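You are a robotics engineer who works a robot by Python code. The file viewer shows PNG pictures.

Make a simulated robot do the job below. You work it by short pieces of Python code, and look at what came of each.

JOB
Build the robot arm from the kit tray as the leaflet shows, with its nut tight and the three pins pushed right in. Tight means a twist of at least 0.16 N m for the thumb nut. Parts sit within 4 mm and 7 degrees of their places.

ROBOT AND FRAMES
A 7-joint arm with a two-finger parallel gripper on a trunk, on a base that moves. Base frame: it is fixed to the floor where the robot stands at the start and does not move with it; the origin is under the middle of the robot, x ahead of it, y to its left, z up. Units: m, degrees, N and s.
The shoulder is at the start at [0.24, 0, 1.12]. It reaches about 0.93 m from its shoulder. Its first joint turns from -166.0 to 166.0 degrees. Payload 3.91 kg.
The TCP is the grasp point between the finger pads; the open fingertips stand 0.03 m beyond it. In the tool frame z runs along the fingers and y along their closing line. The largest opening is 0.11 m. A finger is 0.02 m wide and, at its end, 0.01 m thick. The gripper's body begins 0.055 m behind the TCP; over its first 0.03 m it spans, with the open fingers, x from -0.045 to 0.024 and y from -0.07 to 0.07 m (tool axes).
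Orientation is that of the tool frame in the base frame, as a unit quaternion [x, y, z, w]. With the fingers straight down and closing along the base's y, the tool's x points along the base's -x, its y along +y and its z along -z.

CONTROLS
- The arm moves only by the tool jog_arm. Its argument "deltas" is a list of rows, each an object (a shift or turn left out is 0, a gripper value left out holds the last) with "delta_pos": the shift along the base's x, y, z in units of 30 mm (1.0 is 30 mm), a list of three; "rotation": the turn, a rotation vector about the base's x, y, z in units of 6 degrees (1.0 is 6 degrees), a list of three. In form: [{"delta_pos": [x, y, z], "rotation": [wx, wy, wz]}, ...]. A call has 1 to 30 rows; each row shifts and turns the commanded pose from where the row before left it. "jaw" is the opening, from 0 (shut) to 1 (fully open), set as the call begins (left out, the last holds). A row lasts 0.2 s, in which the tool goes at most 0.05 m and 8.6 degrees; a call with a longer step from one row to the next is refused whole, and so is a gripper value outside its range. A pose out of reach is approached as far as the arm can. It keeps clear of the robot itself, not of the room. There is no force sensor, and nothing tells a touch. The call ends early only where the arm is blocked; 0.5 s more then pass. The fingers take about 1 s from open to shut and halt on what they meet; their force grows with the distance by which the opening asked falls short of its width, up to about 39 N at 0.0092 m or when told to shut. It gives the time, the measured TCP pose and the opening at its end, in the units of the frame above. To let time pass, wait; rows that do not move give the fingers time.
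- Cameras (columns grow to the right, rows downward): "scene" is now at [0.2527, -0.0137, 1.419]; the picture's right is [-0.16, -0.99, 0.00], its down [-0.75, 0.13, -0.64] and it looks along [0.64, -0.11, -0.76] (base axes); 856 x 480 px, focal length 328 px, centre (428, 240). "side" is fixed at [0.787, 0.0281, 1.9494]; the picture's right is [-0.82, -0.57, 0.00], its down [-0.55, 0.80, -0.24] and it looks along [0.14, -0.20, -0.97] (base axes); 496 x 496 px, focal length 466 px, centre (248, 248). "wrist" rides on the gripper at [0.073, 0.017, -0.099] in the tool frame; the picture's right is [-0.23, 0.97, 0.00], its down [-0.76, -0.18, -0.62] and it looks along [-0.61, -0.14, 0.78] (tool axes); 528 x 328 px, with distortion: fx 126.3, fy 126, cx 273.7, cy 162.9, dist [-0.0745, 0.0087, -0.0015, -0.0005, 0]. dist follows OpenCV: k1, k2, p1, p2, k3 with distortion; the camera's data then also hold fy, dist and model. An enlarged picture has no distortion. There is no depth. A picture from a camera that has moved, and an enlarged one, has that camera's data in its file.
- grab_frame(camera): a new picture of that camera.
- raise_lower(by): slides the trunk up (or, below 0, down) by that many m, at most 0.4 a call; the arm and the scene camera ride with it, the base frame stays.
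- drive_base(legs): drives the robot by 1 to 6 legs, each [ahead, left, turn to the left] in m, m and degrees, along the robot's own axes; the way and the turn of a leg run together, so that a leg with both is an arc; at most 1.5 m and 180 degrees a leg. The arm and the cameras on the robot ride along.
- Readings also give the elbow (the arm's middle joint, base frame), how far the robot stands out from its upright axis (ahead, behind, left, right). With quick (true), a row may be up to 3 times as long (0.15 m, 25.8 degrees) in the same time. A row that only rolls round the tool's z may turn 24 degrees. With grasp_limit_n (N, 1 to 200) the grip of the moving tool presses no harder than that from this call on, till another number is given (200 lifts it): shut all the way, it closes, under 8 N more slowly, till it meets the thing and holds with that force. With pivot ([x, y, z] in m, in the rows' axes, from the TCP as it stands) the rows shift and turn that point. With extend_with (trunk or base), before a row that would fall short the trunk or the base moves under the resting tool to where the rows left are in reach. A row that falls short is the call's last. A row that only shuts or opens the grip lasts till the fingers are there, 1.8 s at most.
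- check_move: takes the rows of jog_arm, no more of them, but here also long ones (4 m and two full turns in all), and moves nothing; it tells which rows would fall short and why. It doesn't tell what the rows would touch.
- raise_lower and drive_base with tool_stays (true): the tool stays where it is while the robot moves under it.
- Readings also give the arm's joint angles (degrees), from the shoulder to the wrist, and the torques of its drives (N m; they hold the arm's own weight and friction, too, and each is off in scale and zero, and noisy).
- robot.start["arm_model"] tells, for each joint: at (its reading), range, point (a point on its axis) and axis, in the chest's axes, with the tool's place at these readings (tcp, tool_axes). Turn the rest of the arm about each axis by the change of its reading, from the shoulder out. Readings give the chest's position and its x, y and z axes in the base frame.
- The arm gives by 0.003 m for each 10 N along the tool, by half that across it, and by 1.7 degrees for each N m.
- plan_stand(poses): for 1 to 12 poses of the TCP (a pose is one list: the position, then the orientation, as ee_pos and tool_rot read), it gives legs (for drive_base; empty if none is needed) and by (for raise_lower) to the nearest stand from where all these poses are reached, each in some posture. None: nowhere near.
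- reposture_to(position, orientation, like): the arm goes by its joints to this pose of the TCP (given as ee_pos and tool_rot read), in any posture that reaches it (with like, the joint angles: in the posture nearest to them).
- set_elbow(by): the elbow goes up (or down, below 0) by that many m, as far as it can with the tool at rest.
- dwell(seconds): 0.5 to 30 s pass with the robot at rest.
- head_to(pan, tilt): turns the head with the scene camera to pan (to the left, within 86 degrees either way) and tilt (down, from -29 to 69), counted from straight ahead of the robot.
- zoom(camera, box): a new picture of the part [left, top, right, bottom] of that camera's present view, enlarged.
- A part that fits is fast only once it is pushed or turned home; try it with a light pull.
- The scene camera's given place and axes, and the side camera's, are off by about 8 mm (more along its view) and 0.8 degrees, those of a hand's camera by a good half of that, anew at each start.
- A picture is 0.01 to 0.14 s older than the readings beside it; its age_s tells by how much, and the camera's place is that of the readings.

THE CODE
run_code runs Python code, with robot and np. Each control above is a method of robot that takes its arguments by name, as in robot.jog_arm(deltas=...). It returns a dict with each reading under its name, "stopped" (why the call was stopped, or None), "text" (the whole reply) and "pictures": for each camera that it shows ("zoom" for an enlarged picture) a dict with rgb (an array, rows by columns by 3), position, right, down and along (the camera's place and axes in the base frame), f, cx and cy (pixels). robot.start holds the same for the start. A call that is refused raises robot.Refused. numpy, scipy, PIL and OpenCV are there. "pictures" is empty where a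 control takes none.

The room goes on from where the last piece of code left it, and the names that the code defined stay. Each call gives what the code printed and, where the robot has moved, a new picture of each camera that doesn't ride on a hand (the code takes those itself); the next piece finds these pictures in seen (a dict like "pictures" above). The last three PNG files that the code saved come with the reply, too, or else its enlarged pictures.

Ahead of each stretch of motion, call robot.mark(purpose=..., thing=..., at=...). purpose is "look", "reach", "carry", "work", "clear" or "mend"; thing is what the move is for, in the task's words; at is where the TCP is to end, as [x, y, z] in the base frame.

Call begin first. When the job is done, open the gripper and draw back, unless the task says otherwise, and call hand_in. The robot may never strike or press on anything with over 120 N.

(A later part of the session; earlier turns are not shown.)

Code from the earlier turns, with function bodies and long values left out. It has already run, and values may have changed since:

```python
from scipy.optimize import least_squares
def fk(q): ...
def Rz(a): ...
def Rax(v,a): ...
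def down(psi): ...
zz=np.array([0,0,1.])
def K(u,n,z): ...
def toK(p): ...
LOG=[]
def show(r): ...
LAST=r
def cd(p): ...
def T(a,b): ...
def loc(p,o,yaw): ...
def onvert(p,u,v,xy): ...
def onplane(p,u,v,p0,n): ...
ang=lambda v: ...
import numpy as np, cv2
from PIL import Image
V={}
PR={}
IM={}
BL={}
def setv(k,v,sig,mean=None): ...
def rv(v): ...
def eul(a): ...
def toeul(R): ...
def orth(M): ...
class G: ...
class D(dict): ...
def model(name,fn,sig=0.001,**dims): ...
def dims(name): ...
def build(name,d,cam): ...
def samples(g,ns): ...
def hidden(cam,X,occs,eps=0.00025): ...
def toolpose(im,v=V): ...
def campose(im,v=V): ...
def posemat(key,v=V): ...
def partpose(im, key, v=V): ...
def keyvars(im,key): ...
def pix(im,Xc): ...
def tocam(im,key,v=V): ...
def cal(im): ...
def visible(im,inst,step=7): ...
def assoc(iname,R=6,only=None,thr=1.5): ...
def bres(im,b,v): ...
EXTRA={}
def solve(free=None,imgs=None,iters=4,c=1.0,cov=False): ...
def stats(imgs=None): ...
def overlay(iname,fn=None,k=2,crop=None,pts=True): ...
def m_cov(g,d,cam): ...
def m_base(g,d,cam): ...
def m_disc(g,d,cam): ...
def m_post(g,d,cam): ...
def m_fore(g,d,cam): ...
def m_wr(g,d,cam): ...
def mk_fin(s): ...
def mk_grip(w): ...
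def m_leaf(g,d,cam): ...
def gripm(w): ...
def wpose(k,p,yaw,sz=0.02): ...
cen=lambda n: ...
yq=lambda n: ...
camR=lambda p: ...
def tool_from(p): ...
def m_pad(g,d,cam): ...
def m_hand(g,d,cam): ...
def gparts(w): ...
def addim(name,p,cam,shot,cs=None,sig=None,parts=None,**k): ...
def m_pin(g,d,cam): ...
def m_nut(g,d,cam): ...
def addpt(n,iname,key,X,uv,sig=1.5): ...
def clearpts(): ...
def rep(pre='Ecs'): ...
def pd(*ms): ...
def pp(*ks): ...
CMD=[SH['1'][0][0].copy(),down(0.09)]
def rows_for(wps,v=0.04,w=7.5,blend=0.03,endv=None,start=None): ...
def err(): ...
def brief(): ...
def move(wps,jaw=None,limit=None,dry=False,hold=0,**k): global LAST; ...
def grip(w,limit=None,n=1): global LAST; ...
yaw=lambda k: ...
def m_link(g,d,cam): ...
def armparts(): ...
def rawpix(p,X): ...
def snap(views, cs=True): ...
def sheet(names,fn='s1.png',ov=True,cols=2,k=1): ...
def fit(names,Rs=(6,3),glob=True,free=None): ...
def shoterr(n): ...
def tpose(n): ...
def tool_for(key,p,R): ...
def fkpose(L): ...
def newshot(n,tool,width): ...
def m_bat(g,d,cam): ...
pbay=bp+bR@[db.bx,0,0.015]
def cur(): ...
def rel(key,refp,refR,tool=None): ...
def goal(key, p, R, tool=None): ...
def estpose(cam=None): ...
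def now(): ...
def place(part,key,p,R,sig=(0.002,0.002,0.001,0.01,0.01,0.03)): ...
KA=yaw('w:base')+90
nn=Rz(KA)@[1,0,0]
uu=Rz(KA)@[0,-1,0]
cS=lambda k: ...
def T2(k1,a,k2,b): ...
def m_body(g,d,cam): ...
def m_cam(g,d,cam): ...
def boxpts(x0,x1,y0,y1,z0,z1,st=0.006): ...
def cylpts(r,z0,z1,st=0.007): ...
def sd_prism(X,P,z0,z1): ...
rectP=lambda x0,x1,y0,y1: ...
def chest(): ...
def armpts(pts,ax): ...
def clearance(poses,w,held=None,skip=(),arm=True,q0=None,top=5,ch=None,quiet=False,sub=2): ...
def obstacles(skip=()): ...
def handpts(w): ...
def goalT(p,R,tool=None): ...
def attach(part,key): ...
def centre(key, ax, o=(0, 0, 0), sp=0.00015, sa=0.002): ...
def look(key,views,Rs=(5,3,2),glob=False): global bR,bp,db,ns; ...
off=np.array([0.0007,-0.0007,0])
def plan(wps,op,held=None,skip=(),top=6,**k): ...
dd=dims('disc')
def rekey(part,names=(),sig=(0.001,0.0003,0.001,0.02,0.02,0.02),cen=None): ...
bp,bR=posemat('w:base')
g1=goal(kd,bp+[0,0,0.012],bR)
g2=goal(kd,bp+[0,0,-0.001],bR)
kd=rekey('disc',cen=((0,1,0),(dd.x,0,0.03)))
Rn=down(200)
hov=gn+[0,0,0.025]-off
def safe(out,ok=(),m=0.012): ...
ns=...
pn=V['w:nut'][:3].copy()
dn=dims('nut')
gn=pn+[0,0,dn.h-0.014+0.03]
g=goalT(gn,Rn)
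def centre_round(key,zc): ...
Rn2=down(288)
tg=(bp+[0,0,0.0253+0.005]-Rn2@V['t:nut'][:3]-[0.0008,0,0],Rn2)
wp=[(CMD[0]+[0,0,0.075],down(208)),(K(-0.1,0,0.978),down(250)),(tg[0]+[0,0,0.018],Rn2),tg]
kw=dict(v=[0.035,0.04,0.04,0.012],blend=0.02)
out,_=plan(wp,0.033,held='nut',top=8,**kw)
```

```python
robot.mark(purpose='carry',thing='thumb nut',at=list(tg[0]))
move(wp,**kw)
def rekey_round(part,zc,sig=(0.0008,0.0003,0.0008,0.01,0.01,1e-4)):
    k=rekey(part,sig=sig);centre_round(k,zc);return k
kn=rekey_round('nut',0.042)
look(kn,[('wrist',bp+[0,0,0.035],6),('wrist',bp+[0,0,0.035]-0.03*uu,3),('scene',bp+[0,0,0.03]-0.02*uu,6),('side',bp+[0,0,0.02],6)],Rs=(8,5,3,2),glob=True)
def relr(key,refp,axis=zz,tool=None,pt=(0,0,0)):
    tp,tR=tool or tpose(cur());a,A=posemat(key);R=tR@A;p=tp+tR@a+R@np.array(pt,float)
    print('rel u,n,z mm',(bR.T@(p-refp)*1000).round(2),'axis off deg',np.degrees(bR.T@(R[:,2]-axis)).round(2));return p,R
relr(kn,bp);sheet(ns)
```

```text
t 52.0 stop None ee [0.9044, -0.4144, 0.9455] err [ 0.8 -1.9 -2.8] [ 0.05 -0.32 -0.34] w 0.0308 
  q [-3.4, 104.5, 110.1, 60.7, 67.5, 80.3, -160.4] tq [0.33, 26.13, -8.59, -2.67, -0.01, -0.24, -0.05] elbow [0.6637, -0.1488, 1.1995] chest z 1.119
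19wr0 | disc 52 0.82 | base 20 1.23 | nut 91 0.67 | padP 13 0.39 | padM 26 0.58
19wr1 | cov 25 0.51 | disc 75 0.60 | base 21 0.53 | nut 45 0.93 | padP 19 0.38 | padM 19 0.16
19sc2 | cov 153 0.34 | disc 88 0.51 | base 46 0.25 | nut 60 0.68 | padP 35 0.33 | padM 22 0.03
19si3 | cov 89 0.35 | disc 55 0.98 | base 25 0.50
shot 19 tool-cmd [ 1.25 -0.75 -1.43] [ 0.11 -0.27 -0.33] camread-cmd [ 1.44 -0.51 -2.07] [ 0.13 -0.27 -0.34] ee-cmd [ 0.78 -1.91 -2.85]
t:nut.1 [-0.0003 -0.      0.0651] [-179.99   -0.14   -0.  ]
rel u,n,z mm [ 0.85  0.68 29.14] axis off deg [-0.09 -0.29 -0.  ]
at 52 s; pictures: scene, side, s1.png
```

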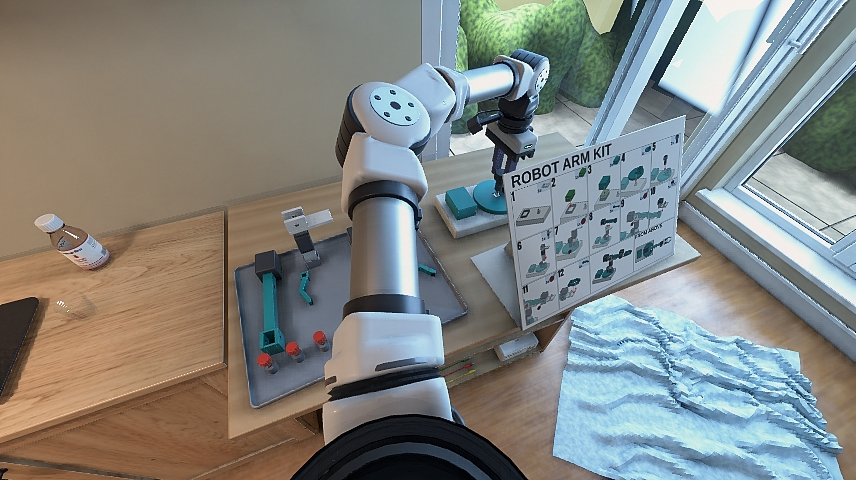

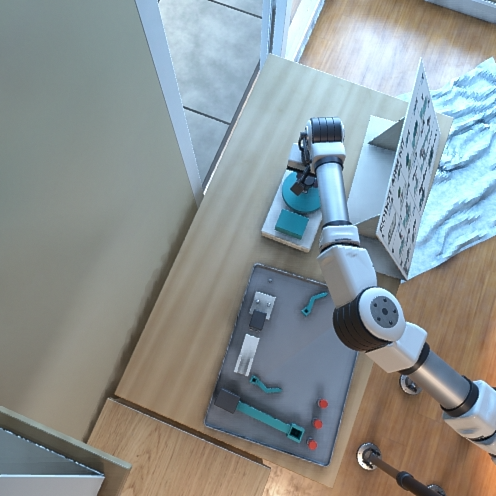

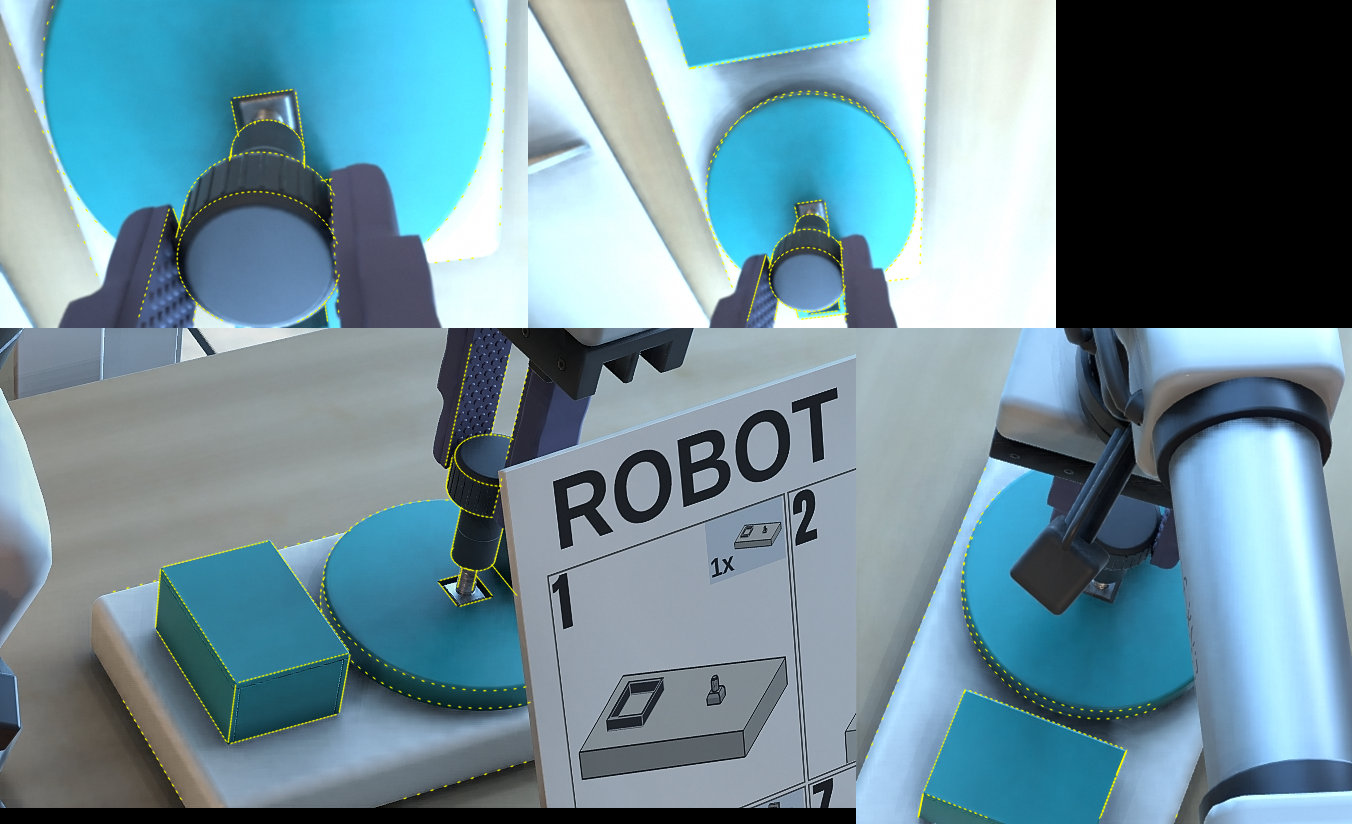

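```python
d=-0.0007*uu-0.0005*nn
robot.mark(purpose='carry',thing='thumb nut',at=list(CMD[0]+d-[0,0,0.007]))
move([(CMD[0]+d-[0,0,0.0025],CMD[1]),(CMD[0]+d-[0,0,0.0068],CMD[1])],v=[0.0015,0.002],blend=0.004)
kn=rekey_round('nut',0.042)
look(kn,[('wrist',bp+[0,0,0.035],6),('wrist',bp+[0,0,0.035]-0.03*uu,3),('scene',bp+[0,0,0.03]-0.02*uu,6)],Rs=(6,3,2));relr(kn,bp);sheet([ns[0],ns[2]],ov=False)
```

```text
t 53.3 stop None ee [0.903, -0.4139, 0.9419] err [ 0.  -2.   0.4] [ 0.05 -0.32 -0.43] w 0.0308 
  q [-3.4, 104.1, 110.3, 60.7, 67.7, 79.9, -160.4] tq [0.9, 26.26, -7.5, -2.66, 0.08, 0.0, -0.11] elbow [0.6598, -0.1484, 1.1945] chest z 1.119
20wr0 | disc 60 0.65 | base 20 0.93 | nut 86 0.80 | padP 14 0.70 | padM 27 0.54
20wr1 | cov 25 0.18 | disc 89 0.54 | base 42 0.58 | nut 45 0.96 | padP 19 0.71 | padM 23 0.20
20sc2 | cov 153 0.33 | disc 90 0.55 | base 41 0.23 | nut 58 0.77 | padP 34 0.31 | padM 24 0.07
shot 20 tool-cmd [ 1.93 -0.89  0.43] [ 0.09 -0.26 -0.39] camread-cmd [ 1.65 -1.19  0.53] [ 0.08 -0.24 -0.4 ] ee-cmd [ 0.03 -1.98  0.35]
t:nut.2 [-0.0003 -0.      0.0652] [-180.     -0.24   -0.  ]
rel u,n,z mm [ 0.52  0.8  24.06] axis off deg [-0.21 -0.29 -0.  ]
at 53 s; pictures: scene, side, s1.png
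```

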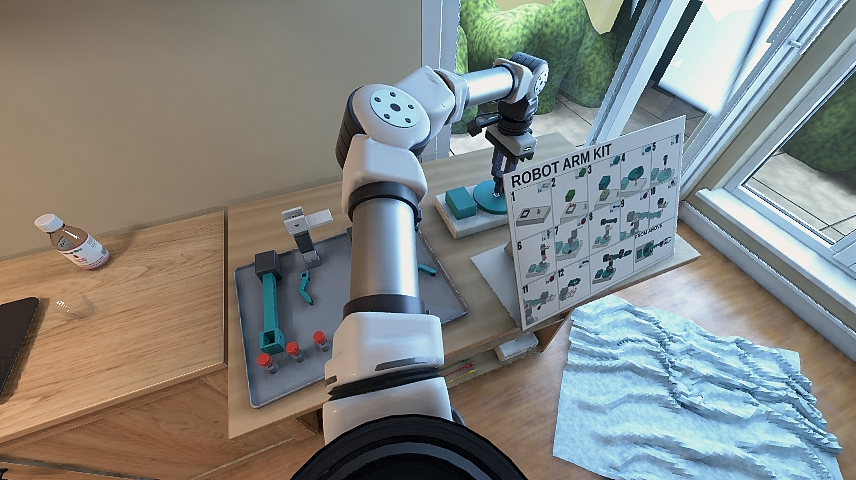

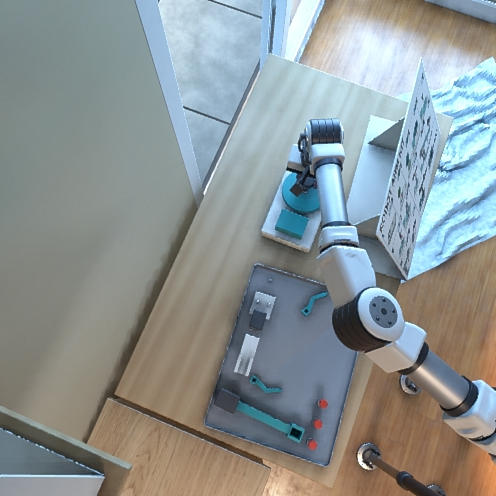

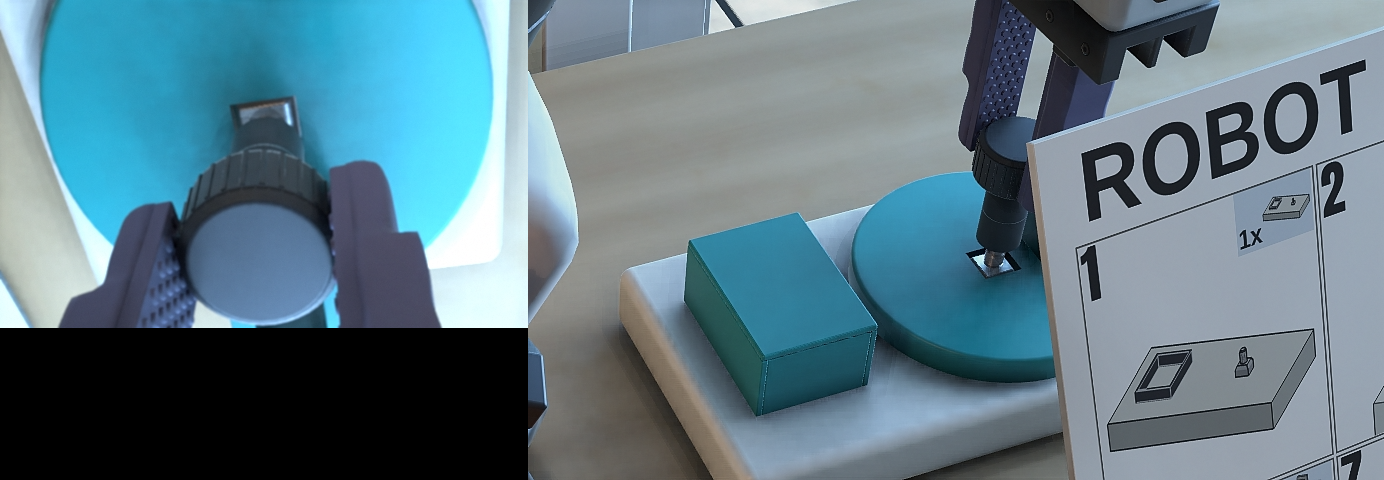

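```python
d=-0.0003*uu-0.0005*nn
robot.mark(purpose='carry',thing='thumb nut',at=list(CMD[0]+d-[0,0,0.003]))
move([(CMD[0]+d-[0,0,0.0005],CMD[1]),(CMD[0]+d-[0,0,0.003],CMD[1])],v=[0.0006,0.0015],blend=0.003)
kn=rekey_round('nut',0.042)
NV=[('wrist',bp+[0,0,0.035],6),('wrist',bp+[0,0,0.035]-0.03*uu,3),('scene',bp+[0,0,0.03]-0.02*uu,6)]
look(kn,NV,Rs=(6,3,2));relr(kn,bp);sheet([ns[0],ns[2]],ov=False)
```

```text
t 54.2 stop None ee [0.9028, -0.4128, 0.9372] err [ 0.4 -1.1 -1.3] [ 0.14 -0.39 -0.34] w 0.0308 
  q [-3.5, 104.0, 110.5, 61.4, 68.0, 79.4, -160.9] tq [1.85, 25.18, -8.9, -1.88, -0.42, -0.07, -0.02] elbow [0.6638, -0.1476, 1.1964] chest z 1.119
21wr0 | disc 47 0.71 | base 11 0.38 | nut 88 1.03 | padP 13 1.06 | padM 29 0.53
21wr1 | cov 25 0.24 | disc 91 0.64 | base 40 0.39 | nut 43 0.95 | padP 20 0.60 | padM 25 0.21
21sc2 | cov 153 0.35 | disc 86 0.57 | base 39 0.24 | nut 58 0.63 | padP 34 0.36 | padM 21 0.11
shot 21 tool-cmd [ 1.05 -1.25  0.01] [ 0.15 -0.36 -0.33] camread-cmd [ 1.13 -1.15 -0.29] [ 0.15 -0.37 -0.36] ee-cmd [ 0.38 -1.06 -1.35]
t:nut.3 [-0.0004  0.      0.0654] [-180.02   -0.32   -0.  ]
rel u,n,z mm [ 0.36 -0.47 20.54] axis off deg [-0.25 -0.42 -0.  ]
at 54 s; pictures: scene, side, s1.png
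```

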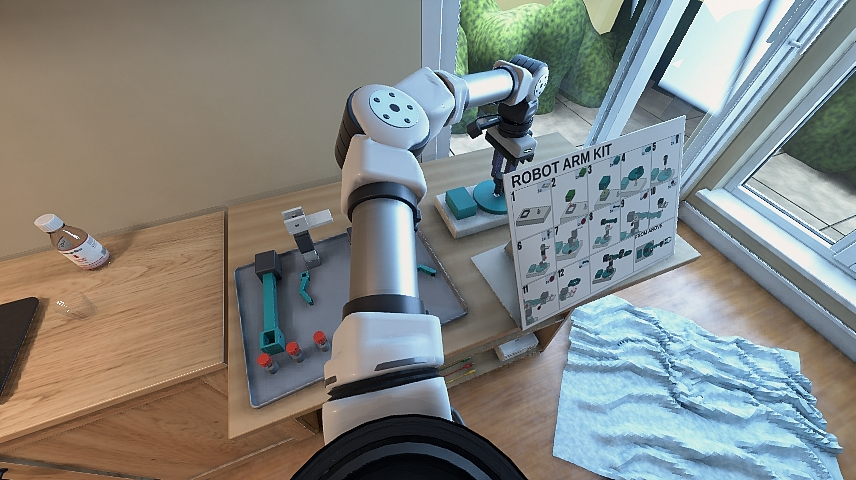

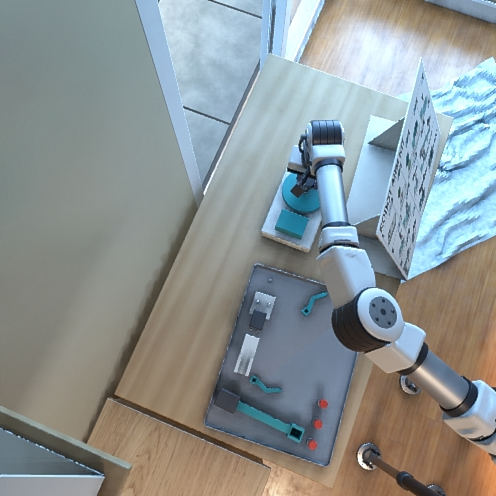

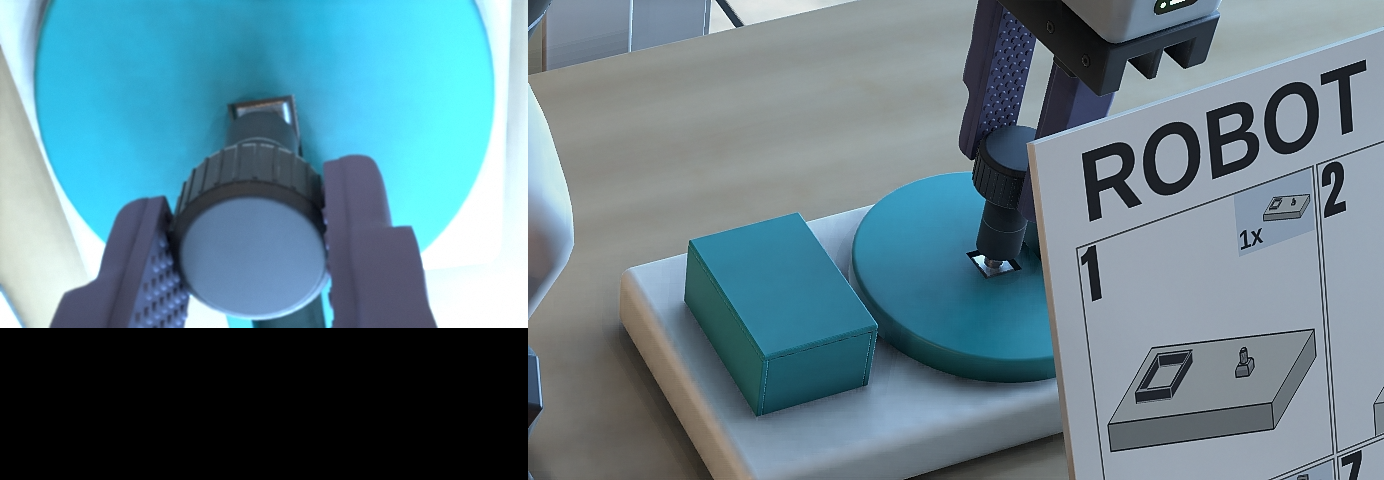

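```python
robot.mark(purpose='carry',thing='thumb nut',at=list(CMD[0]-[0,0,0.0045]))
move([(CMD[0]+0.0002*nn-[0,0,0.0045],CMD[1])],v=0.002,blend=0.003)
kn=rekey_round('nut',0.042)
look(kn,NV,Rs=(6,3,2));relr(kn,bp);sheet([ns[0],ns[2]],ov=False)
```

```text
t 55.2 stop None ee [0.9039, -0.4129, 0.9328] err [ 1.3 -1.2 -1.2] [ 0.03 -0.16  0.14] w 0.0308 
  q [-3.6, 103.7, 110.6, 61.4, 68.0, 79.1, -161.2] tq [1.38, 24.99, -8.19, -2.52, -0.62, 0.44, -0.12] elbow [0.6595, -0.1465, 1.1922] chest z 1.1189
22wr0 | disc 58 0.39 | base 13 0.86 | nut 90 0.90 | padP 16 0.90 | padM 33 0.56
22wr1 | cov 23 0.64 | disc 83 0.64 | base 20 0.67 | nut 44 1.02 | padP 21 0.71 | padM 24 0.29
22sc2 | cov 156 0.35 | disc 76 0.50 | base 40 0.34 | nut 57 0.63 | padP 35 0.32 | padM 21 0.26
shot 22 tool-cmd [ 1.72 -0.95 -0.17] [ 0.08 -0.24  0.1 ] camread-cmd [ 1.37 -0.67 -0.22] [ 0.05 -0.22  0.04] ee-cmd [ 1.29 -1.21 -1.25]
t:nut.4 [-0.0006 -0.0001  0.0657] [-179.99   -0.42   -0.  ]
rel u,n,z mm [ 0.51  0.24 15.48] axis off deg [-0.39 -0.28 -0.  ]
at 55 s; pictures: scene, side, s1.png
```

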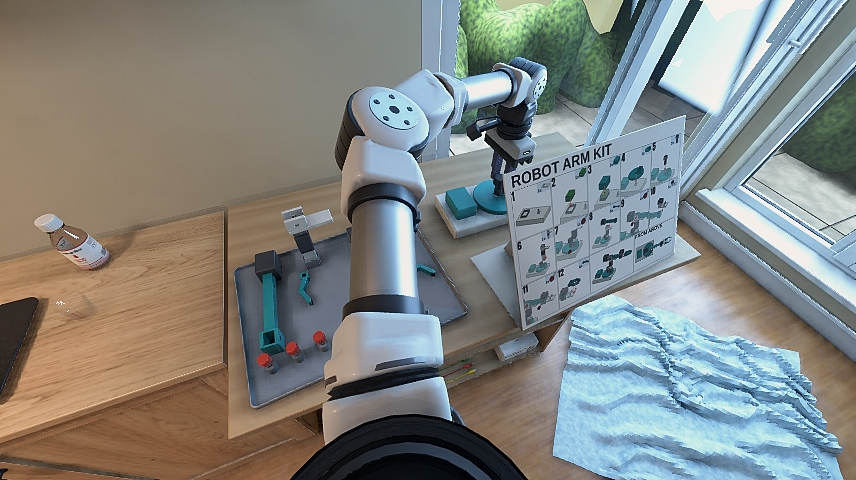

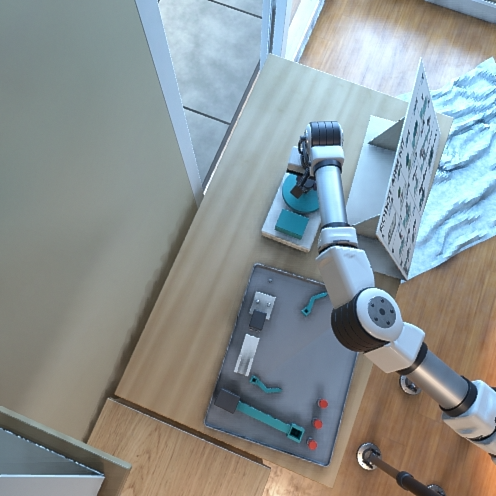

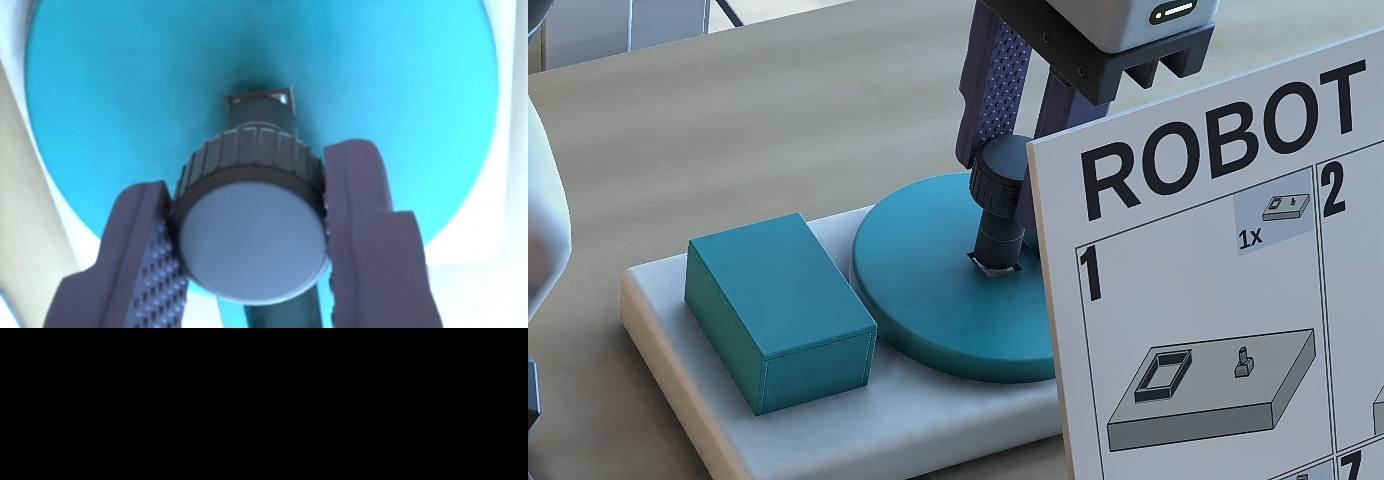

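```python
def jacw(L):
    cp=np.array(L['chest position']);p,R,pts,ax=fk(np.array(L['joint angles']));return p,R,pts,ax
# gravity model of the torques from free-air readings
def gfeat(q):
    p,R,pts,ax=fk(q);F=[]
    for link,c in((1,pts[3]),(3,pts[5]),(6,p),(6,p+R[:,0]*0.1),(6,p+R[:,1]*0.1),(6,pts[5])):
        F.append([(np.cross(c-pts[j],[0,0,9.81])@ax[j]) if j<=link+(0 if link==6 else 1) else 0 for j in range(7)])
    return np.array(F).T
FREE=[L for p_,R_,L in LOG if L['clock'] in(4.3,5.3,10.3,11.0,16.3,17.3,23.2,28.2,33.8,34.8,42.3,46.1,47.1,52.0)]+[robot.start]
def gfit():
    global GM
    Q=[gfeat(np.array(L['joint angles'])) for L in FREE];T_=np.array([L['joint torques'] for L in FREE]);wj=1/np.array([0.4,0.4,0.4,0.3,0.08,0.08,0.05])
    def f(x): return np.r_[(((np.array([q@x[:6] for q in Q])*(1+x[13:20])+x[6:13])-T_)*wj).ravel(),x[13:20]/0.05,x[:6]/5]
    GM=least_squares(f,np.zeros(20)).x;return f(GM)[:T_.size].reshape(-1,7).std(0)/wj
print(gfit(),GM.round(2))
def force(L=None,pt=(0,0,0.03),tq=None):
    L=L or LAST;q=np.array(L['joint angles']);p,R,pts,ax=fk(q);c=p+R@np.array(pt)
    d=(np.array(L['joint torques'] if tq is None else tq)-GM[6:13])/(1+GM[13:20])-gfeat(q)@GM[:6]
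    J=np.cross(ax,c-pts);wj=1/np.array([0.45,0.45,0.45,0.35,0.08,0.08,0.05]);F=np.linalg.lstsq(J*wj[:,None],d*wj,rcond=None)[0]
    print('force by hand u,n,z',(bR.T@F).round(1),'j7 %.2f'%d[6]);return F
for i in(-4,-3,-2,-1): force(LOG[i][2],(0,0,0.06))
for p_,R_,L in LOG:
    if L['clock'] in(24.5,25.5,26.4,27.5): force(L,(0,0,0.048))
```

```text
[0.4547 0.3028 0.3424 0.3346 0.0814 0.0552 0.0421] [ 3.55  0.18  2.15  0.03  0.02  0.18  0.68 -2.95  0.03 -0.07 -0.01 -0.16 -0.08 -0.    0.1  -0.02 -0.1  -0.    0.   -0.  ]
force by hand u,n,z [ 0.3 -0.1 -0.6] j7 0.03
force by hand u,n,z [-0.5 -0.2 -0.9] j7 -0.03
force by hand u,n,z [ 0.6 -2.  -1.2] j7 0.06
force by hand u,n,z [-1.1 -3.1 -0.6] j7 -0.04
force by hand u,n,z [ 0.7 -1.1 -8.1] j7 -0.09
force by hand u,n,z [-0.8  0.1 -8. ] j7 0.06
force by hand u,n,z [-1.5 -0.   0.9] j7 -0.02
force by hand u,n,z [-3.4 -1.7 -1.5] j7 0.08
at 55 s; pictures: none, as the robot has not moved
```

```python
robot.mark(purpose='carry',thing='thumb nut',at=list(CMD[0]-[0,0,0.002]))
move([(CMD[0]+0.0004*nn+0.0001*uu-[0,0,0.0022],CMD[1])],v=0.0012,blend=0.003);force(pt=(0,0,0.06))
kn=rekey_round('nut',0.042)
look(kn,NV,Rs=(5,3,2));relr(kn,bp);sheet([ns[0],ns[2]],ov=False)
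```

```text
t 55.8 stop None ee [0.904, -0.413, 0.9328] err [ 1.  -1.3  1. ] [ 0.41 -0.02  0.14] w 0.0308 
  q [-3.2, 103.4, 110.7, 60.7, 67.9, 79.5, -161.0] tq [1.11, 23.34, -6.9, -2.84, 0.04, -0.42, -0.01] elbow [0.6644, -0.1488, 1.1905] chest z 1.1195
force by hand u,n,z [ 1.   0.6 -5.3] j7 0.07
23wr0 | disc 67 0.93 | base 22 0.29 | nut 90 1.08 | padP 14 0.71 | padM 31 0.46
23wr1 | cov 25 0.80 | disc 88 0.68 | base 22 0.61 | nut 43 0.93 | padP 21 0.66 | padM 24 0.18
23sc2 | cov 153 0.37 | disc 78 0.48 | base 35 0.43 | nut 57 0.67 | padP 35 0.36 | padM 20 0.14
shot 23 tool-cmd [ 1.48 -1.13  1.93] [0.29 0.03 0.2 ] camread-cmd [ 1.1  -1.21  1.78] [0.26 0.04 0.14] ee-cmd [ 0.97 -1.3   0.95]
t:nut.5 [-0.0007 -0.0001  0.0656] [-179.98   -0.63   -0.  ]
rel u,n,z mm [ 0.56  0.14 15.46] axis off deg [-0.34 -0.08 -0.  ]
at 56 s; pictures: scene, side, s1.png
```

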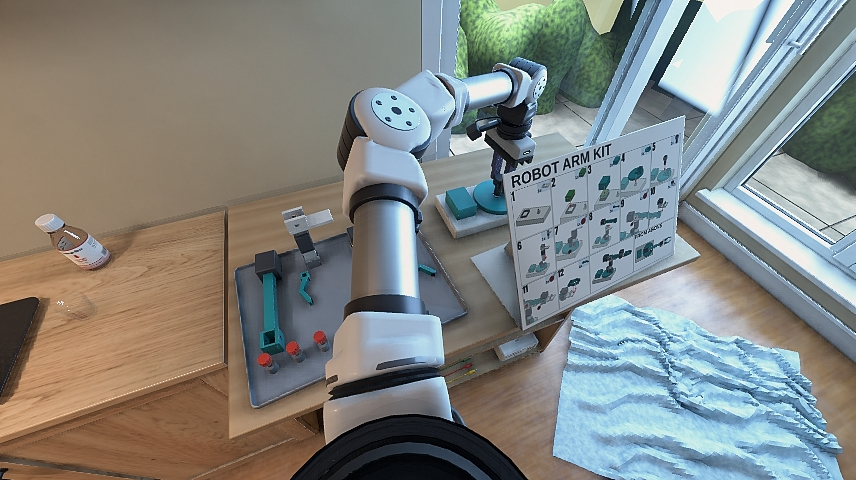

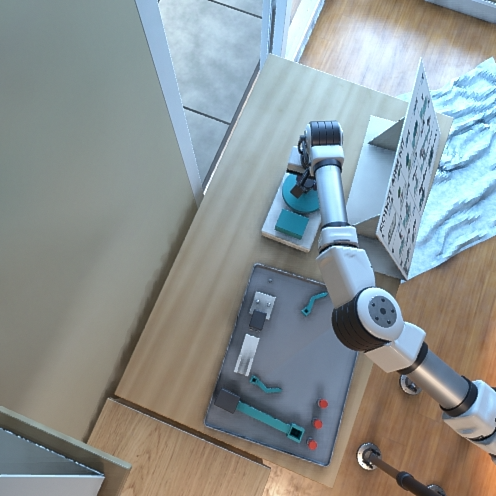

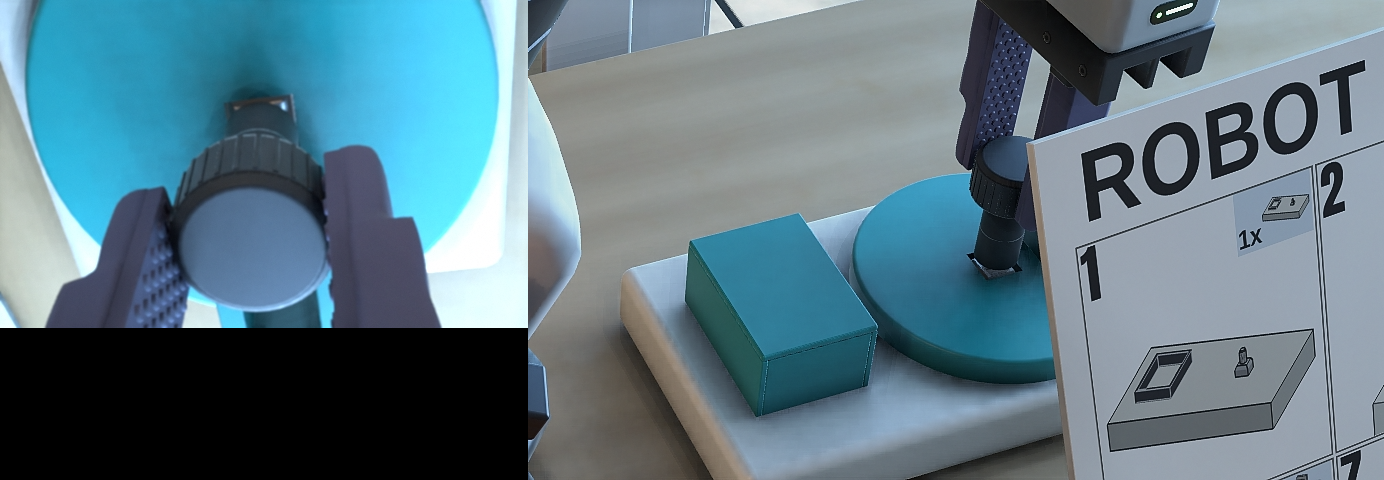

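```python
def roll(deg,jaw=None,limit=None,step=18,dz=0.0):
    global LAST
    n=max(int(np.ceil(abs(deg)/step)),1);w=np.ones(n+1);w[[0,-1]]=0.5;a=deg*w/w.sum()
    ax=CMD[1][:,2];rows=[dict(rotation=(ax*x/6).round(5).tolist(),**({'delta_pos':[0,0,float(dz*x/deg/0.03)]} if dz else {})) for x in a];k={}
    if jaw is not None:k['jaw']=jaw/0.11
    if limit is not None:k['grasp_limit_n']=limit
    LAST=robot.jog_arm(deltas=rows,**k);CMD[1]=Rax(ax,deg)@CMD[1];CMD[0]=CMD[0]+[0,0,dz];LOG.append((CMD[0].copy(),CMD[1].copy(),{k:v for k,v in LAST.items() if k!='pictures'}));brief()
    if LAST['stopped']:print(LAST['text'])
clearance([(CMD[0]-[0,0,0.004],Rz(-a)@CMD[1]) for a in range(0,330,15)],0.044,skip=('nut',),top=6)
robot.mark(purpose='work',thing='thumb nut',at=list(CMD[0]))
roll(170);force(pt=(0,0,0.06))
kn=rekey_round('nut',0.042)
look(kn,NV,Rs=(6,3,2));relr(kn,bp);sheet([ns[0],ns[2]],ov=False)
```

```text
clear: finger-disc 3.6 @7 | finger-base 26.4 @3.5 | finger-cov 40.2 @19.5 | forearm-leaflet 55.5 @21 | finger-table 78.3 @0 | rail-disc 88.6 @19.5 | joint margin 11 q [ -6.  94.  94.  61.  85.  88. 152.]
t 58.4 stop None ee [0.9034, -0.4138, 0.9331] err [ 0.4 -2.1  1.3] [-0.35  0.08 -0.36] w 0.0308 
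  q [-5.2, 97.5, 99.8, 61.1, 78.4, 84.9, 7.6] tq [-1.99, 24.66, -7.48, -2.64, 0.71, 0.26, -0.06] elbow [0.6685, -0.1404, 1.1593] chest z 1.1193
force by hand u,n,z [-2.8  2.1 -3. ] j7 0.02
24wr0 | cov 17 1.42 | disc 106 0.68 | base 15 0.51 | nut 95 0.61 | padP 17 0.49 | padM 32 0.60
24wr1 | cov 22 0.69 | disc 90 0.67 | base 19 0.24 | nut 44 0.44 | padP 26 0.48 | padM 41 0.22
24sc2 | cov 153 0.37 | disc 75 0.66 | base 50 0.34 | nut 62 0.33 | padP 16 0.58 | padM 32 0.36
shot 24 tool-cmd [ 1.75 -1.21  1.4 ] [-0.32  0.06 -0.23] camread-cmd [ 0.93 -1.54  1.3 ] [-0.33  0.08 -0.3 ] ee-cmd [ 0.37 -2.1   1.25]
t:nut.6 [-0.0005  0.0001  0.0653] [-180.02   -0.4    -0.  ]
rel u,n,z mm [ 0.2   0.04 15.22] axis off deg [ 0.09  0.25 -0.  ]
at 58 s; pictures: scene, side, s1.png
```

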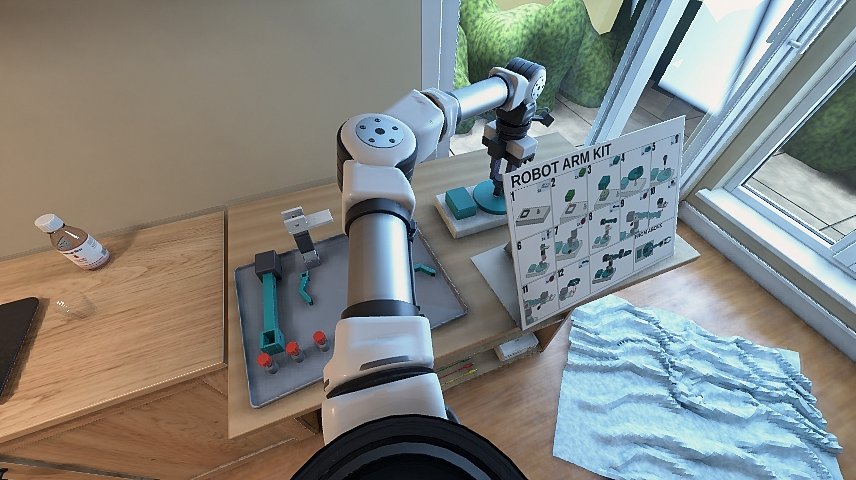

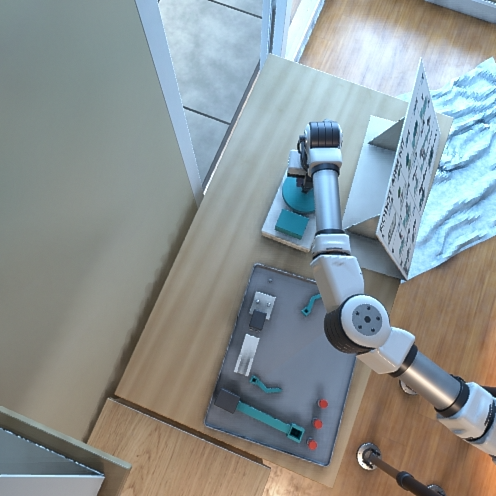

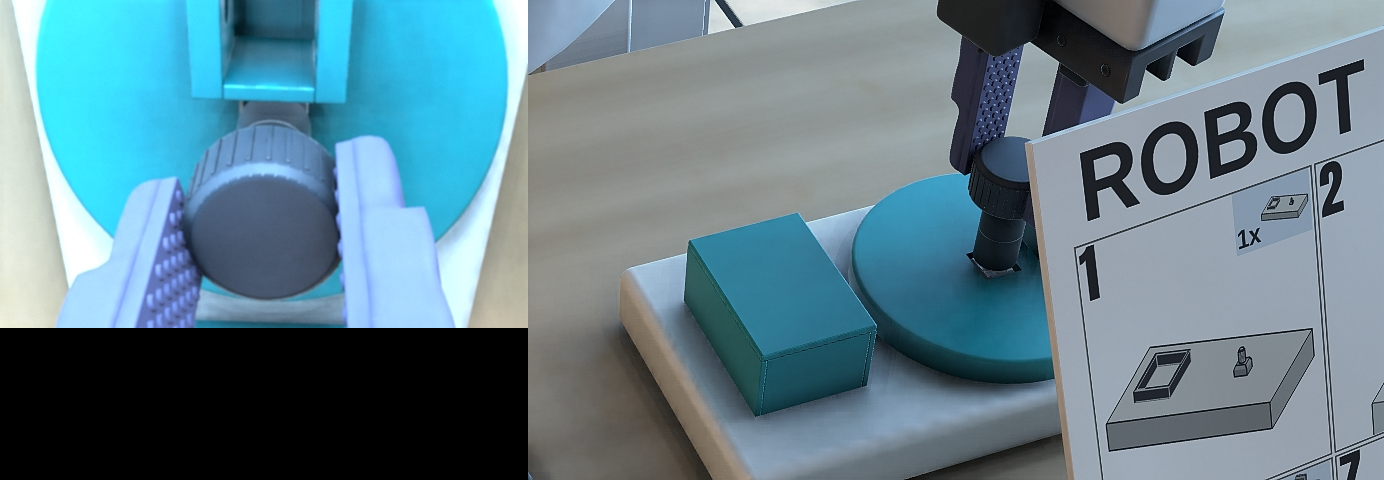

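```python
roll(156);force(pt=(0,0,0.06))
kn=rekey_round('nut',0.042)
look(kn,NV,Rs=(6,3,2));relr(kn,bp)
def nutz(iname):
    im=dict(IM[iname]);im['parts']=dict(im['parts']);key='w:nz';setv(key,[*(bp+[0,0,0.0145]),0,0,0],[0.0002,0.0002,0.01,1e-4,1e-4,1e-4]);im['parts']['nut']=('nut',key);IM['tmp']=im
    for R_ in(8,4,2,2): assoc('tmp',R_,only=['nut']);solve(imgs=['tmp'],free=[key],iters=2,c=R_/3)
    BL.pop(('tmp','nut'));IM.pop('tmp');return ((bR.T@(V[key][:3]-bp))*1000).round(2)
for n in('22','23','24','25'): print(n,nutz(n+'sc2'))
def strip(names,fn='s1.png',box=(410,130,530,300),k=3):
    Image.fromarray(np.hstack([cv2.resize(np.ascontiguousarray(IM[n]['rgb'][box[1]:box[3],box[0]:box[2]]),None,fx=k,fy=k,interpolation=cv2.INTER_CUBIC) for n in names])).save(fn)
strip(['23sc2','24sc2','25sc2'])
```

```text
t 60.7 stop None ee [0.9024, -0.4136, 0.9315] err [-0.6 -1.9 -0.3] [-0.14  0.29 -0.07] w 0.0308 
  q [-5.4, 94.4, 94.5, 60.7, 83.6, 88.3, 163.1] tq [-1.6, 26.89, -8.64, -2.06, 0.79, -0.26, -0.05] elbow [0.6691, -0.1356, 1.1428] chest z 1.1193
force by hand u,n,z [-0.8  3.2 -0.4] j7 0.03
25wr0 | disc 71 0.76 | base 11 0.61 | nut 99 0.99 | padP 19 1.17 | padM 27 0.23
25wr1 | cov 31 0.53 | disc 112 0.61 | base 39 0.52 | nut 47 0.81 | padP 21 0.95 | padM 24 0.33
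25sc2 | cov 153 0.34 | disc 73 0.63 | base 50 0.46 | nut 65 0.67 | padP 41 0.18 | padM 11 0.79
shot 25 tool-cmd [ 1.32 -0.97  0.82] [-0.17  0.28  0.03] camread-cmd [ 0.55 -1.03  0.68] [-0.15  0.31 -0.06] ee-cmd [-0.63 -1.9  -0.35]
t:nut.7 [-0.0004  0.      0.0654] [-180.03   -0.71   -0.  ]
rel u,n,z mm [ 0.4  -0.08 14.58] axis off deg [-0.64 -0.16 -0.  ]
22 [ 0.11 -0.09 15.9 ]
23 [ 0.16 -0.13 15.88]
24 [ 0.09 -0.07 15.3 ]
25 [ 0.12 -0.09 14.67]
at 61 s; pictures: scene, side, s1.png
```

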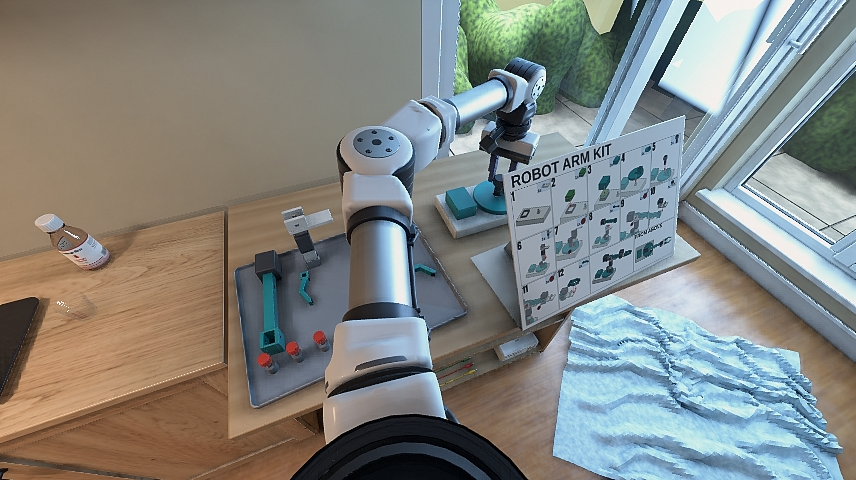

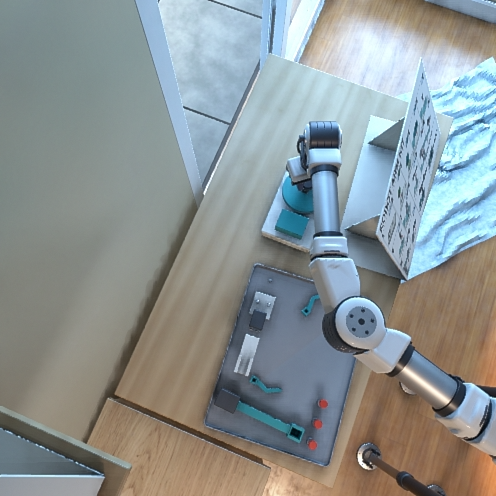

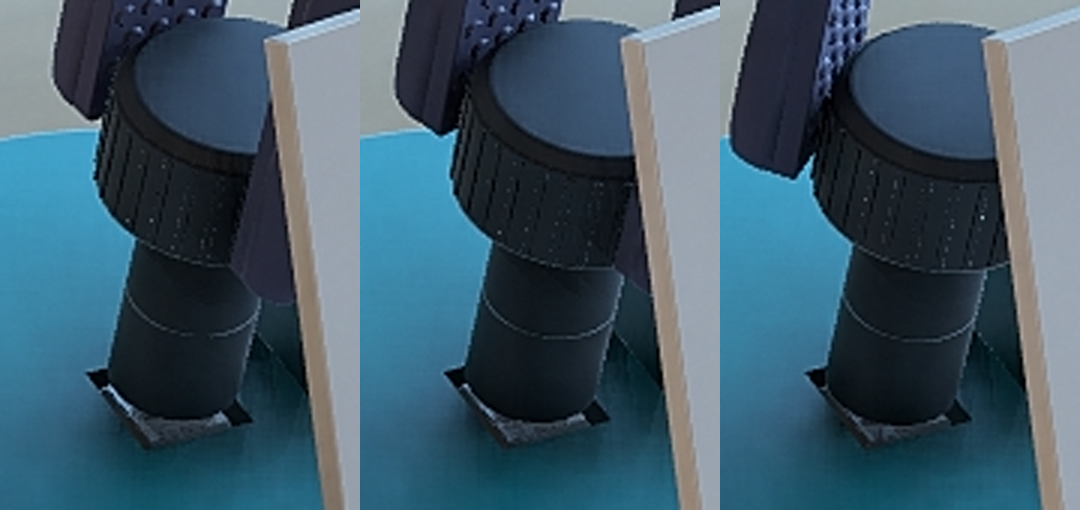

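```python
robot.mark(purpose='work',thing='thumb nut',at=list(CMD[0]))
move([(CMD[0]-0.0004*nn+0.0002*uu-[0,0,0.0004],CMD[1])],jaw=0.044,blend=0.001,hold=2)
roll(-326,step=23)
grip(0,limit=16);force(pt=(0,0,0.06))
roll(326,step=20);force(pt=(0,0,0.06))
ns=snap([('scene',bp+[0,0,0.03]-0.02*uu,6)]);print(nutz(ns[0]));strip(['25sc2',ns[0]])
```

```text
t 61.8 stop None ee [0.9051, -0.4124, 0.9316] err [ 2.4 -0.4  0.2] [-0.1   0.4  -0.17] w 0.044 
  q [-5.4, 94.3, 94.6, 60.5, 83.7, 88.2, 163.4] tq [0.78, 26.33, -8.73, -1.14, -0.06, -0.11, -0.06] elbow [0.6686, -0.137, 1.1439] chest z 1.1193
t 65.4 stop None ee [0.9021, -0.4141, 0.9302] err [-0.6 -2.1 -1.2] [-0.07 -0.09  0.14] w 0.044 
  q [-3.9, 102.4, 108.9, 61.3, 69.8, 79.8, -161.5] tq [0.88, 25.91, -8.32, -2.83, -0.08, -0.11, 0.02] elbow [0.6649, -0.1432, 1.1852] chest z 1.1193
t 66.8 stop None ee [0.9021, -0.4142, 0.9303] err [-0.6 -2.2 -1.1] [-0.09  0.07  0.14] w 0.0308 
  q [-3.9, 102.4, 108.9, 61.2, 69.8, 79.9, -161.5] tq [1.23, 25.55, -8.44, -3.25, -0.12, 0.0, -0.12] elbow [0.6649, -0.1432, 1.1852] chest z 1.1193
force by hand u,n,z [-0.2 -0.6 -0.6] j7 -0.04
t 70.8 stop None ee [0.9033, -0.4124, 0.9293] err [ 0.6 -0.4 -2.1] [-0.25 -0.03 -0.17] w 0.0307 
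  q [-5.6, 94.1, 94.3, 61.2, 84.3, 88.1, 163.0] tq [-2.0, 29.71, -10.18, -1.82, 0.48, 0.43, -0.02] elbow [0.6682, -0.136, 1.143] chest z 1.1193
force by hand u,n,z [-2.9  1.   5.2] j7 0.06
[ 0.16 -0.12 13.45]
at 71 s; pictures: scene, side, s1.png
```

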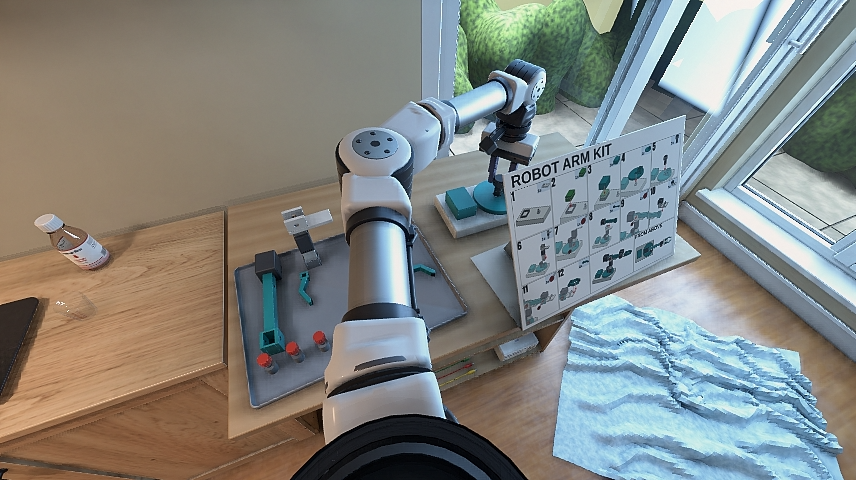

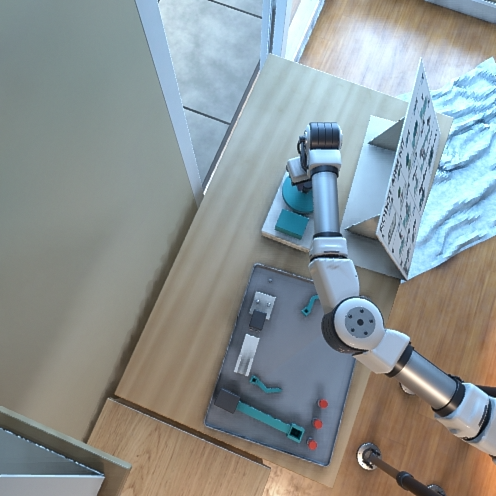

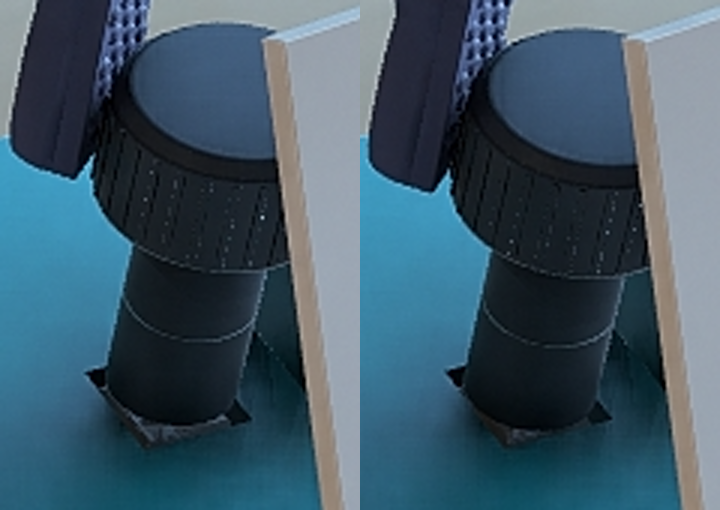

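```python
robot.mark(purpose='work',thing='thumb nut',at=list(CMD[0]))
move([(CMD[0]+0.0002*uu-[0,0,0.001],CMD[1])],jaw=0.044,blend=0.001,hold=2)
roll(-326,step=23)
grip(0,limit=16);force(pt=(0,0,0.06))
roll(260,step=20);force(pt=(0,0,0.06))
ns=snap([('scene',bp+[0,0,0.03]-0.02*uu,6)]);print(nutz(ns[0]));strip(['26sc0',ns[0]])
```

```text
t 71.5 stop None ee [0.9033, -0.4121, 0.9288] err [ 0.6  0.1 -1.6] [-0.15 -0.07 -0.43] w 0.0447 
  q [-5.7, 94.0, 94.3, 61.2, 84.3, 88.1, 163.3] tq [1.03, 26.13, -9.34, -0.79, -0.14, -0.16, -0.1] elbow [0.6686, -0.1374, 1.1441] chest z 1.1194
t 75.2 stop None ee [0.9041, -0.4148, 0.9313] err [ 1.4 -2.6  0.9] [ 0.19 -0.13 -0.02] w 0.0447 
  q [-3.4, 102.9, 109.9, 60.9, 68.9, 79.5, -161.1] tq [0.43, 26.64, -8.73, -2.44, -0.03, 0.02, 0.01] elbow [0.6637, -0.1503, 1.1897] chest z 1.119
t 76.6 stop None ee [0.9038, -0.4148, 0.9314] err [ 1.1 -2.6  1. ] [ 0.19 -0.13 -0.02] w 0.0309 
  q [-3.4, 102.9, 109.9, 60.9, 68.8, 79.6, -161.1] tq [0.24, 26.09, -8.58, -2.33, 0.06, -0.14, -0.06] elbow [0.6637, -0.1503, 1.1897] chest z 1.119
force by hand u,n,z [-0.1 -0.  -0.7] j7 0.02
t 79.8 stop None ee [0.903, -0.4142, 0.9293] err [ 0.3 -2.  -1.1] [ 0.    0.   -0.34] w 0.0309 
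  q [-5.3, 95.2, 96.3, 60.9, 82.3, 87.0, 97.4] tq [-0.09, 25.59, -8.63, -1.15, 0.01, 0.16, -0.1] elbow [0.6687, -0.1351, 1.1465] chest z 1.1189
force by hand u,n,z [-1.2 -0.2 -1. ] j7 -0.02
[ 0.16 -0.12 12.57]
at 80 s; pictures: scene, side, s1.png
```

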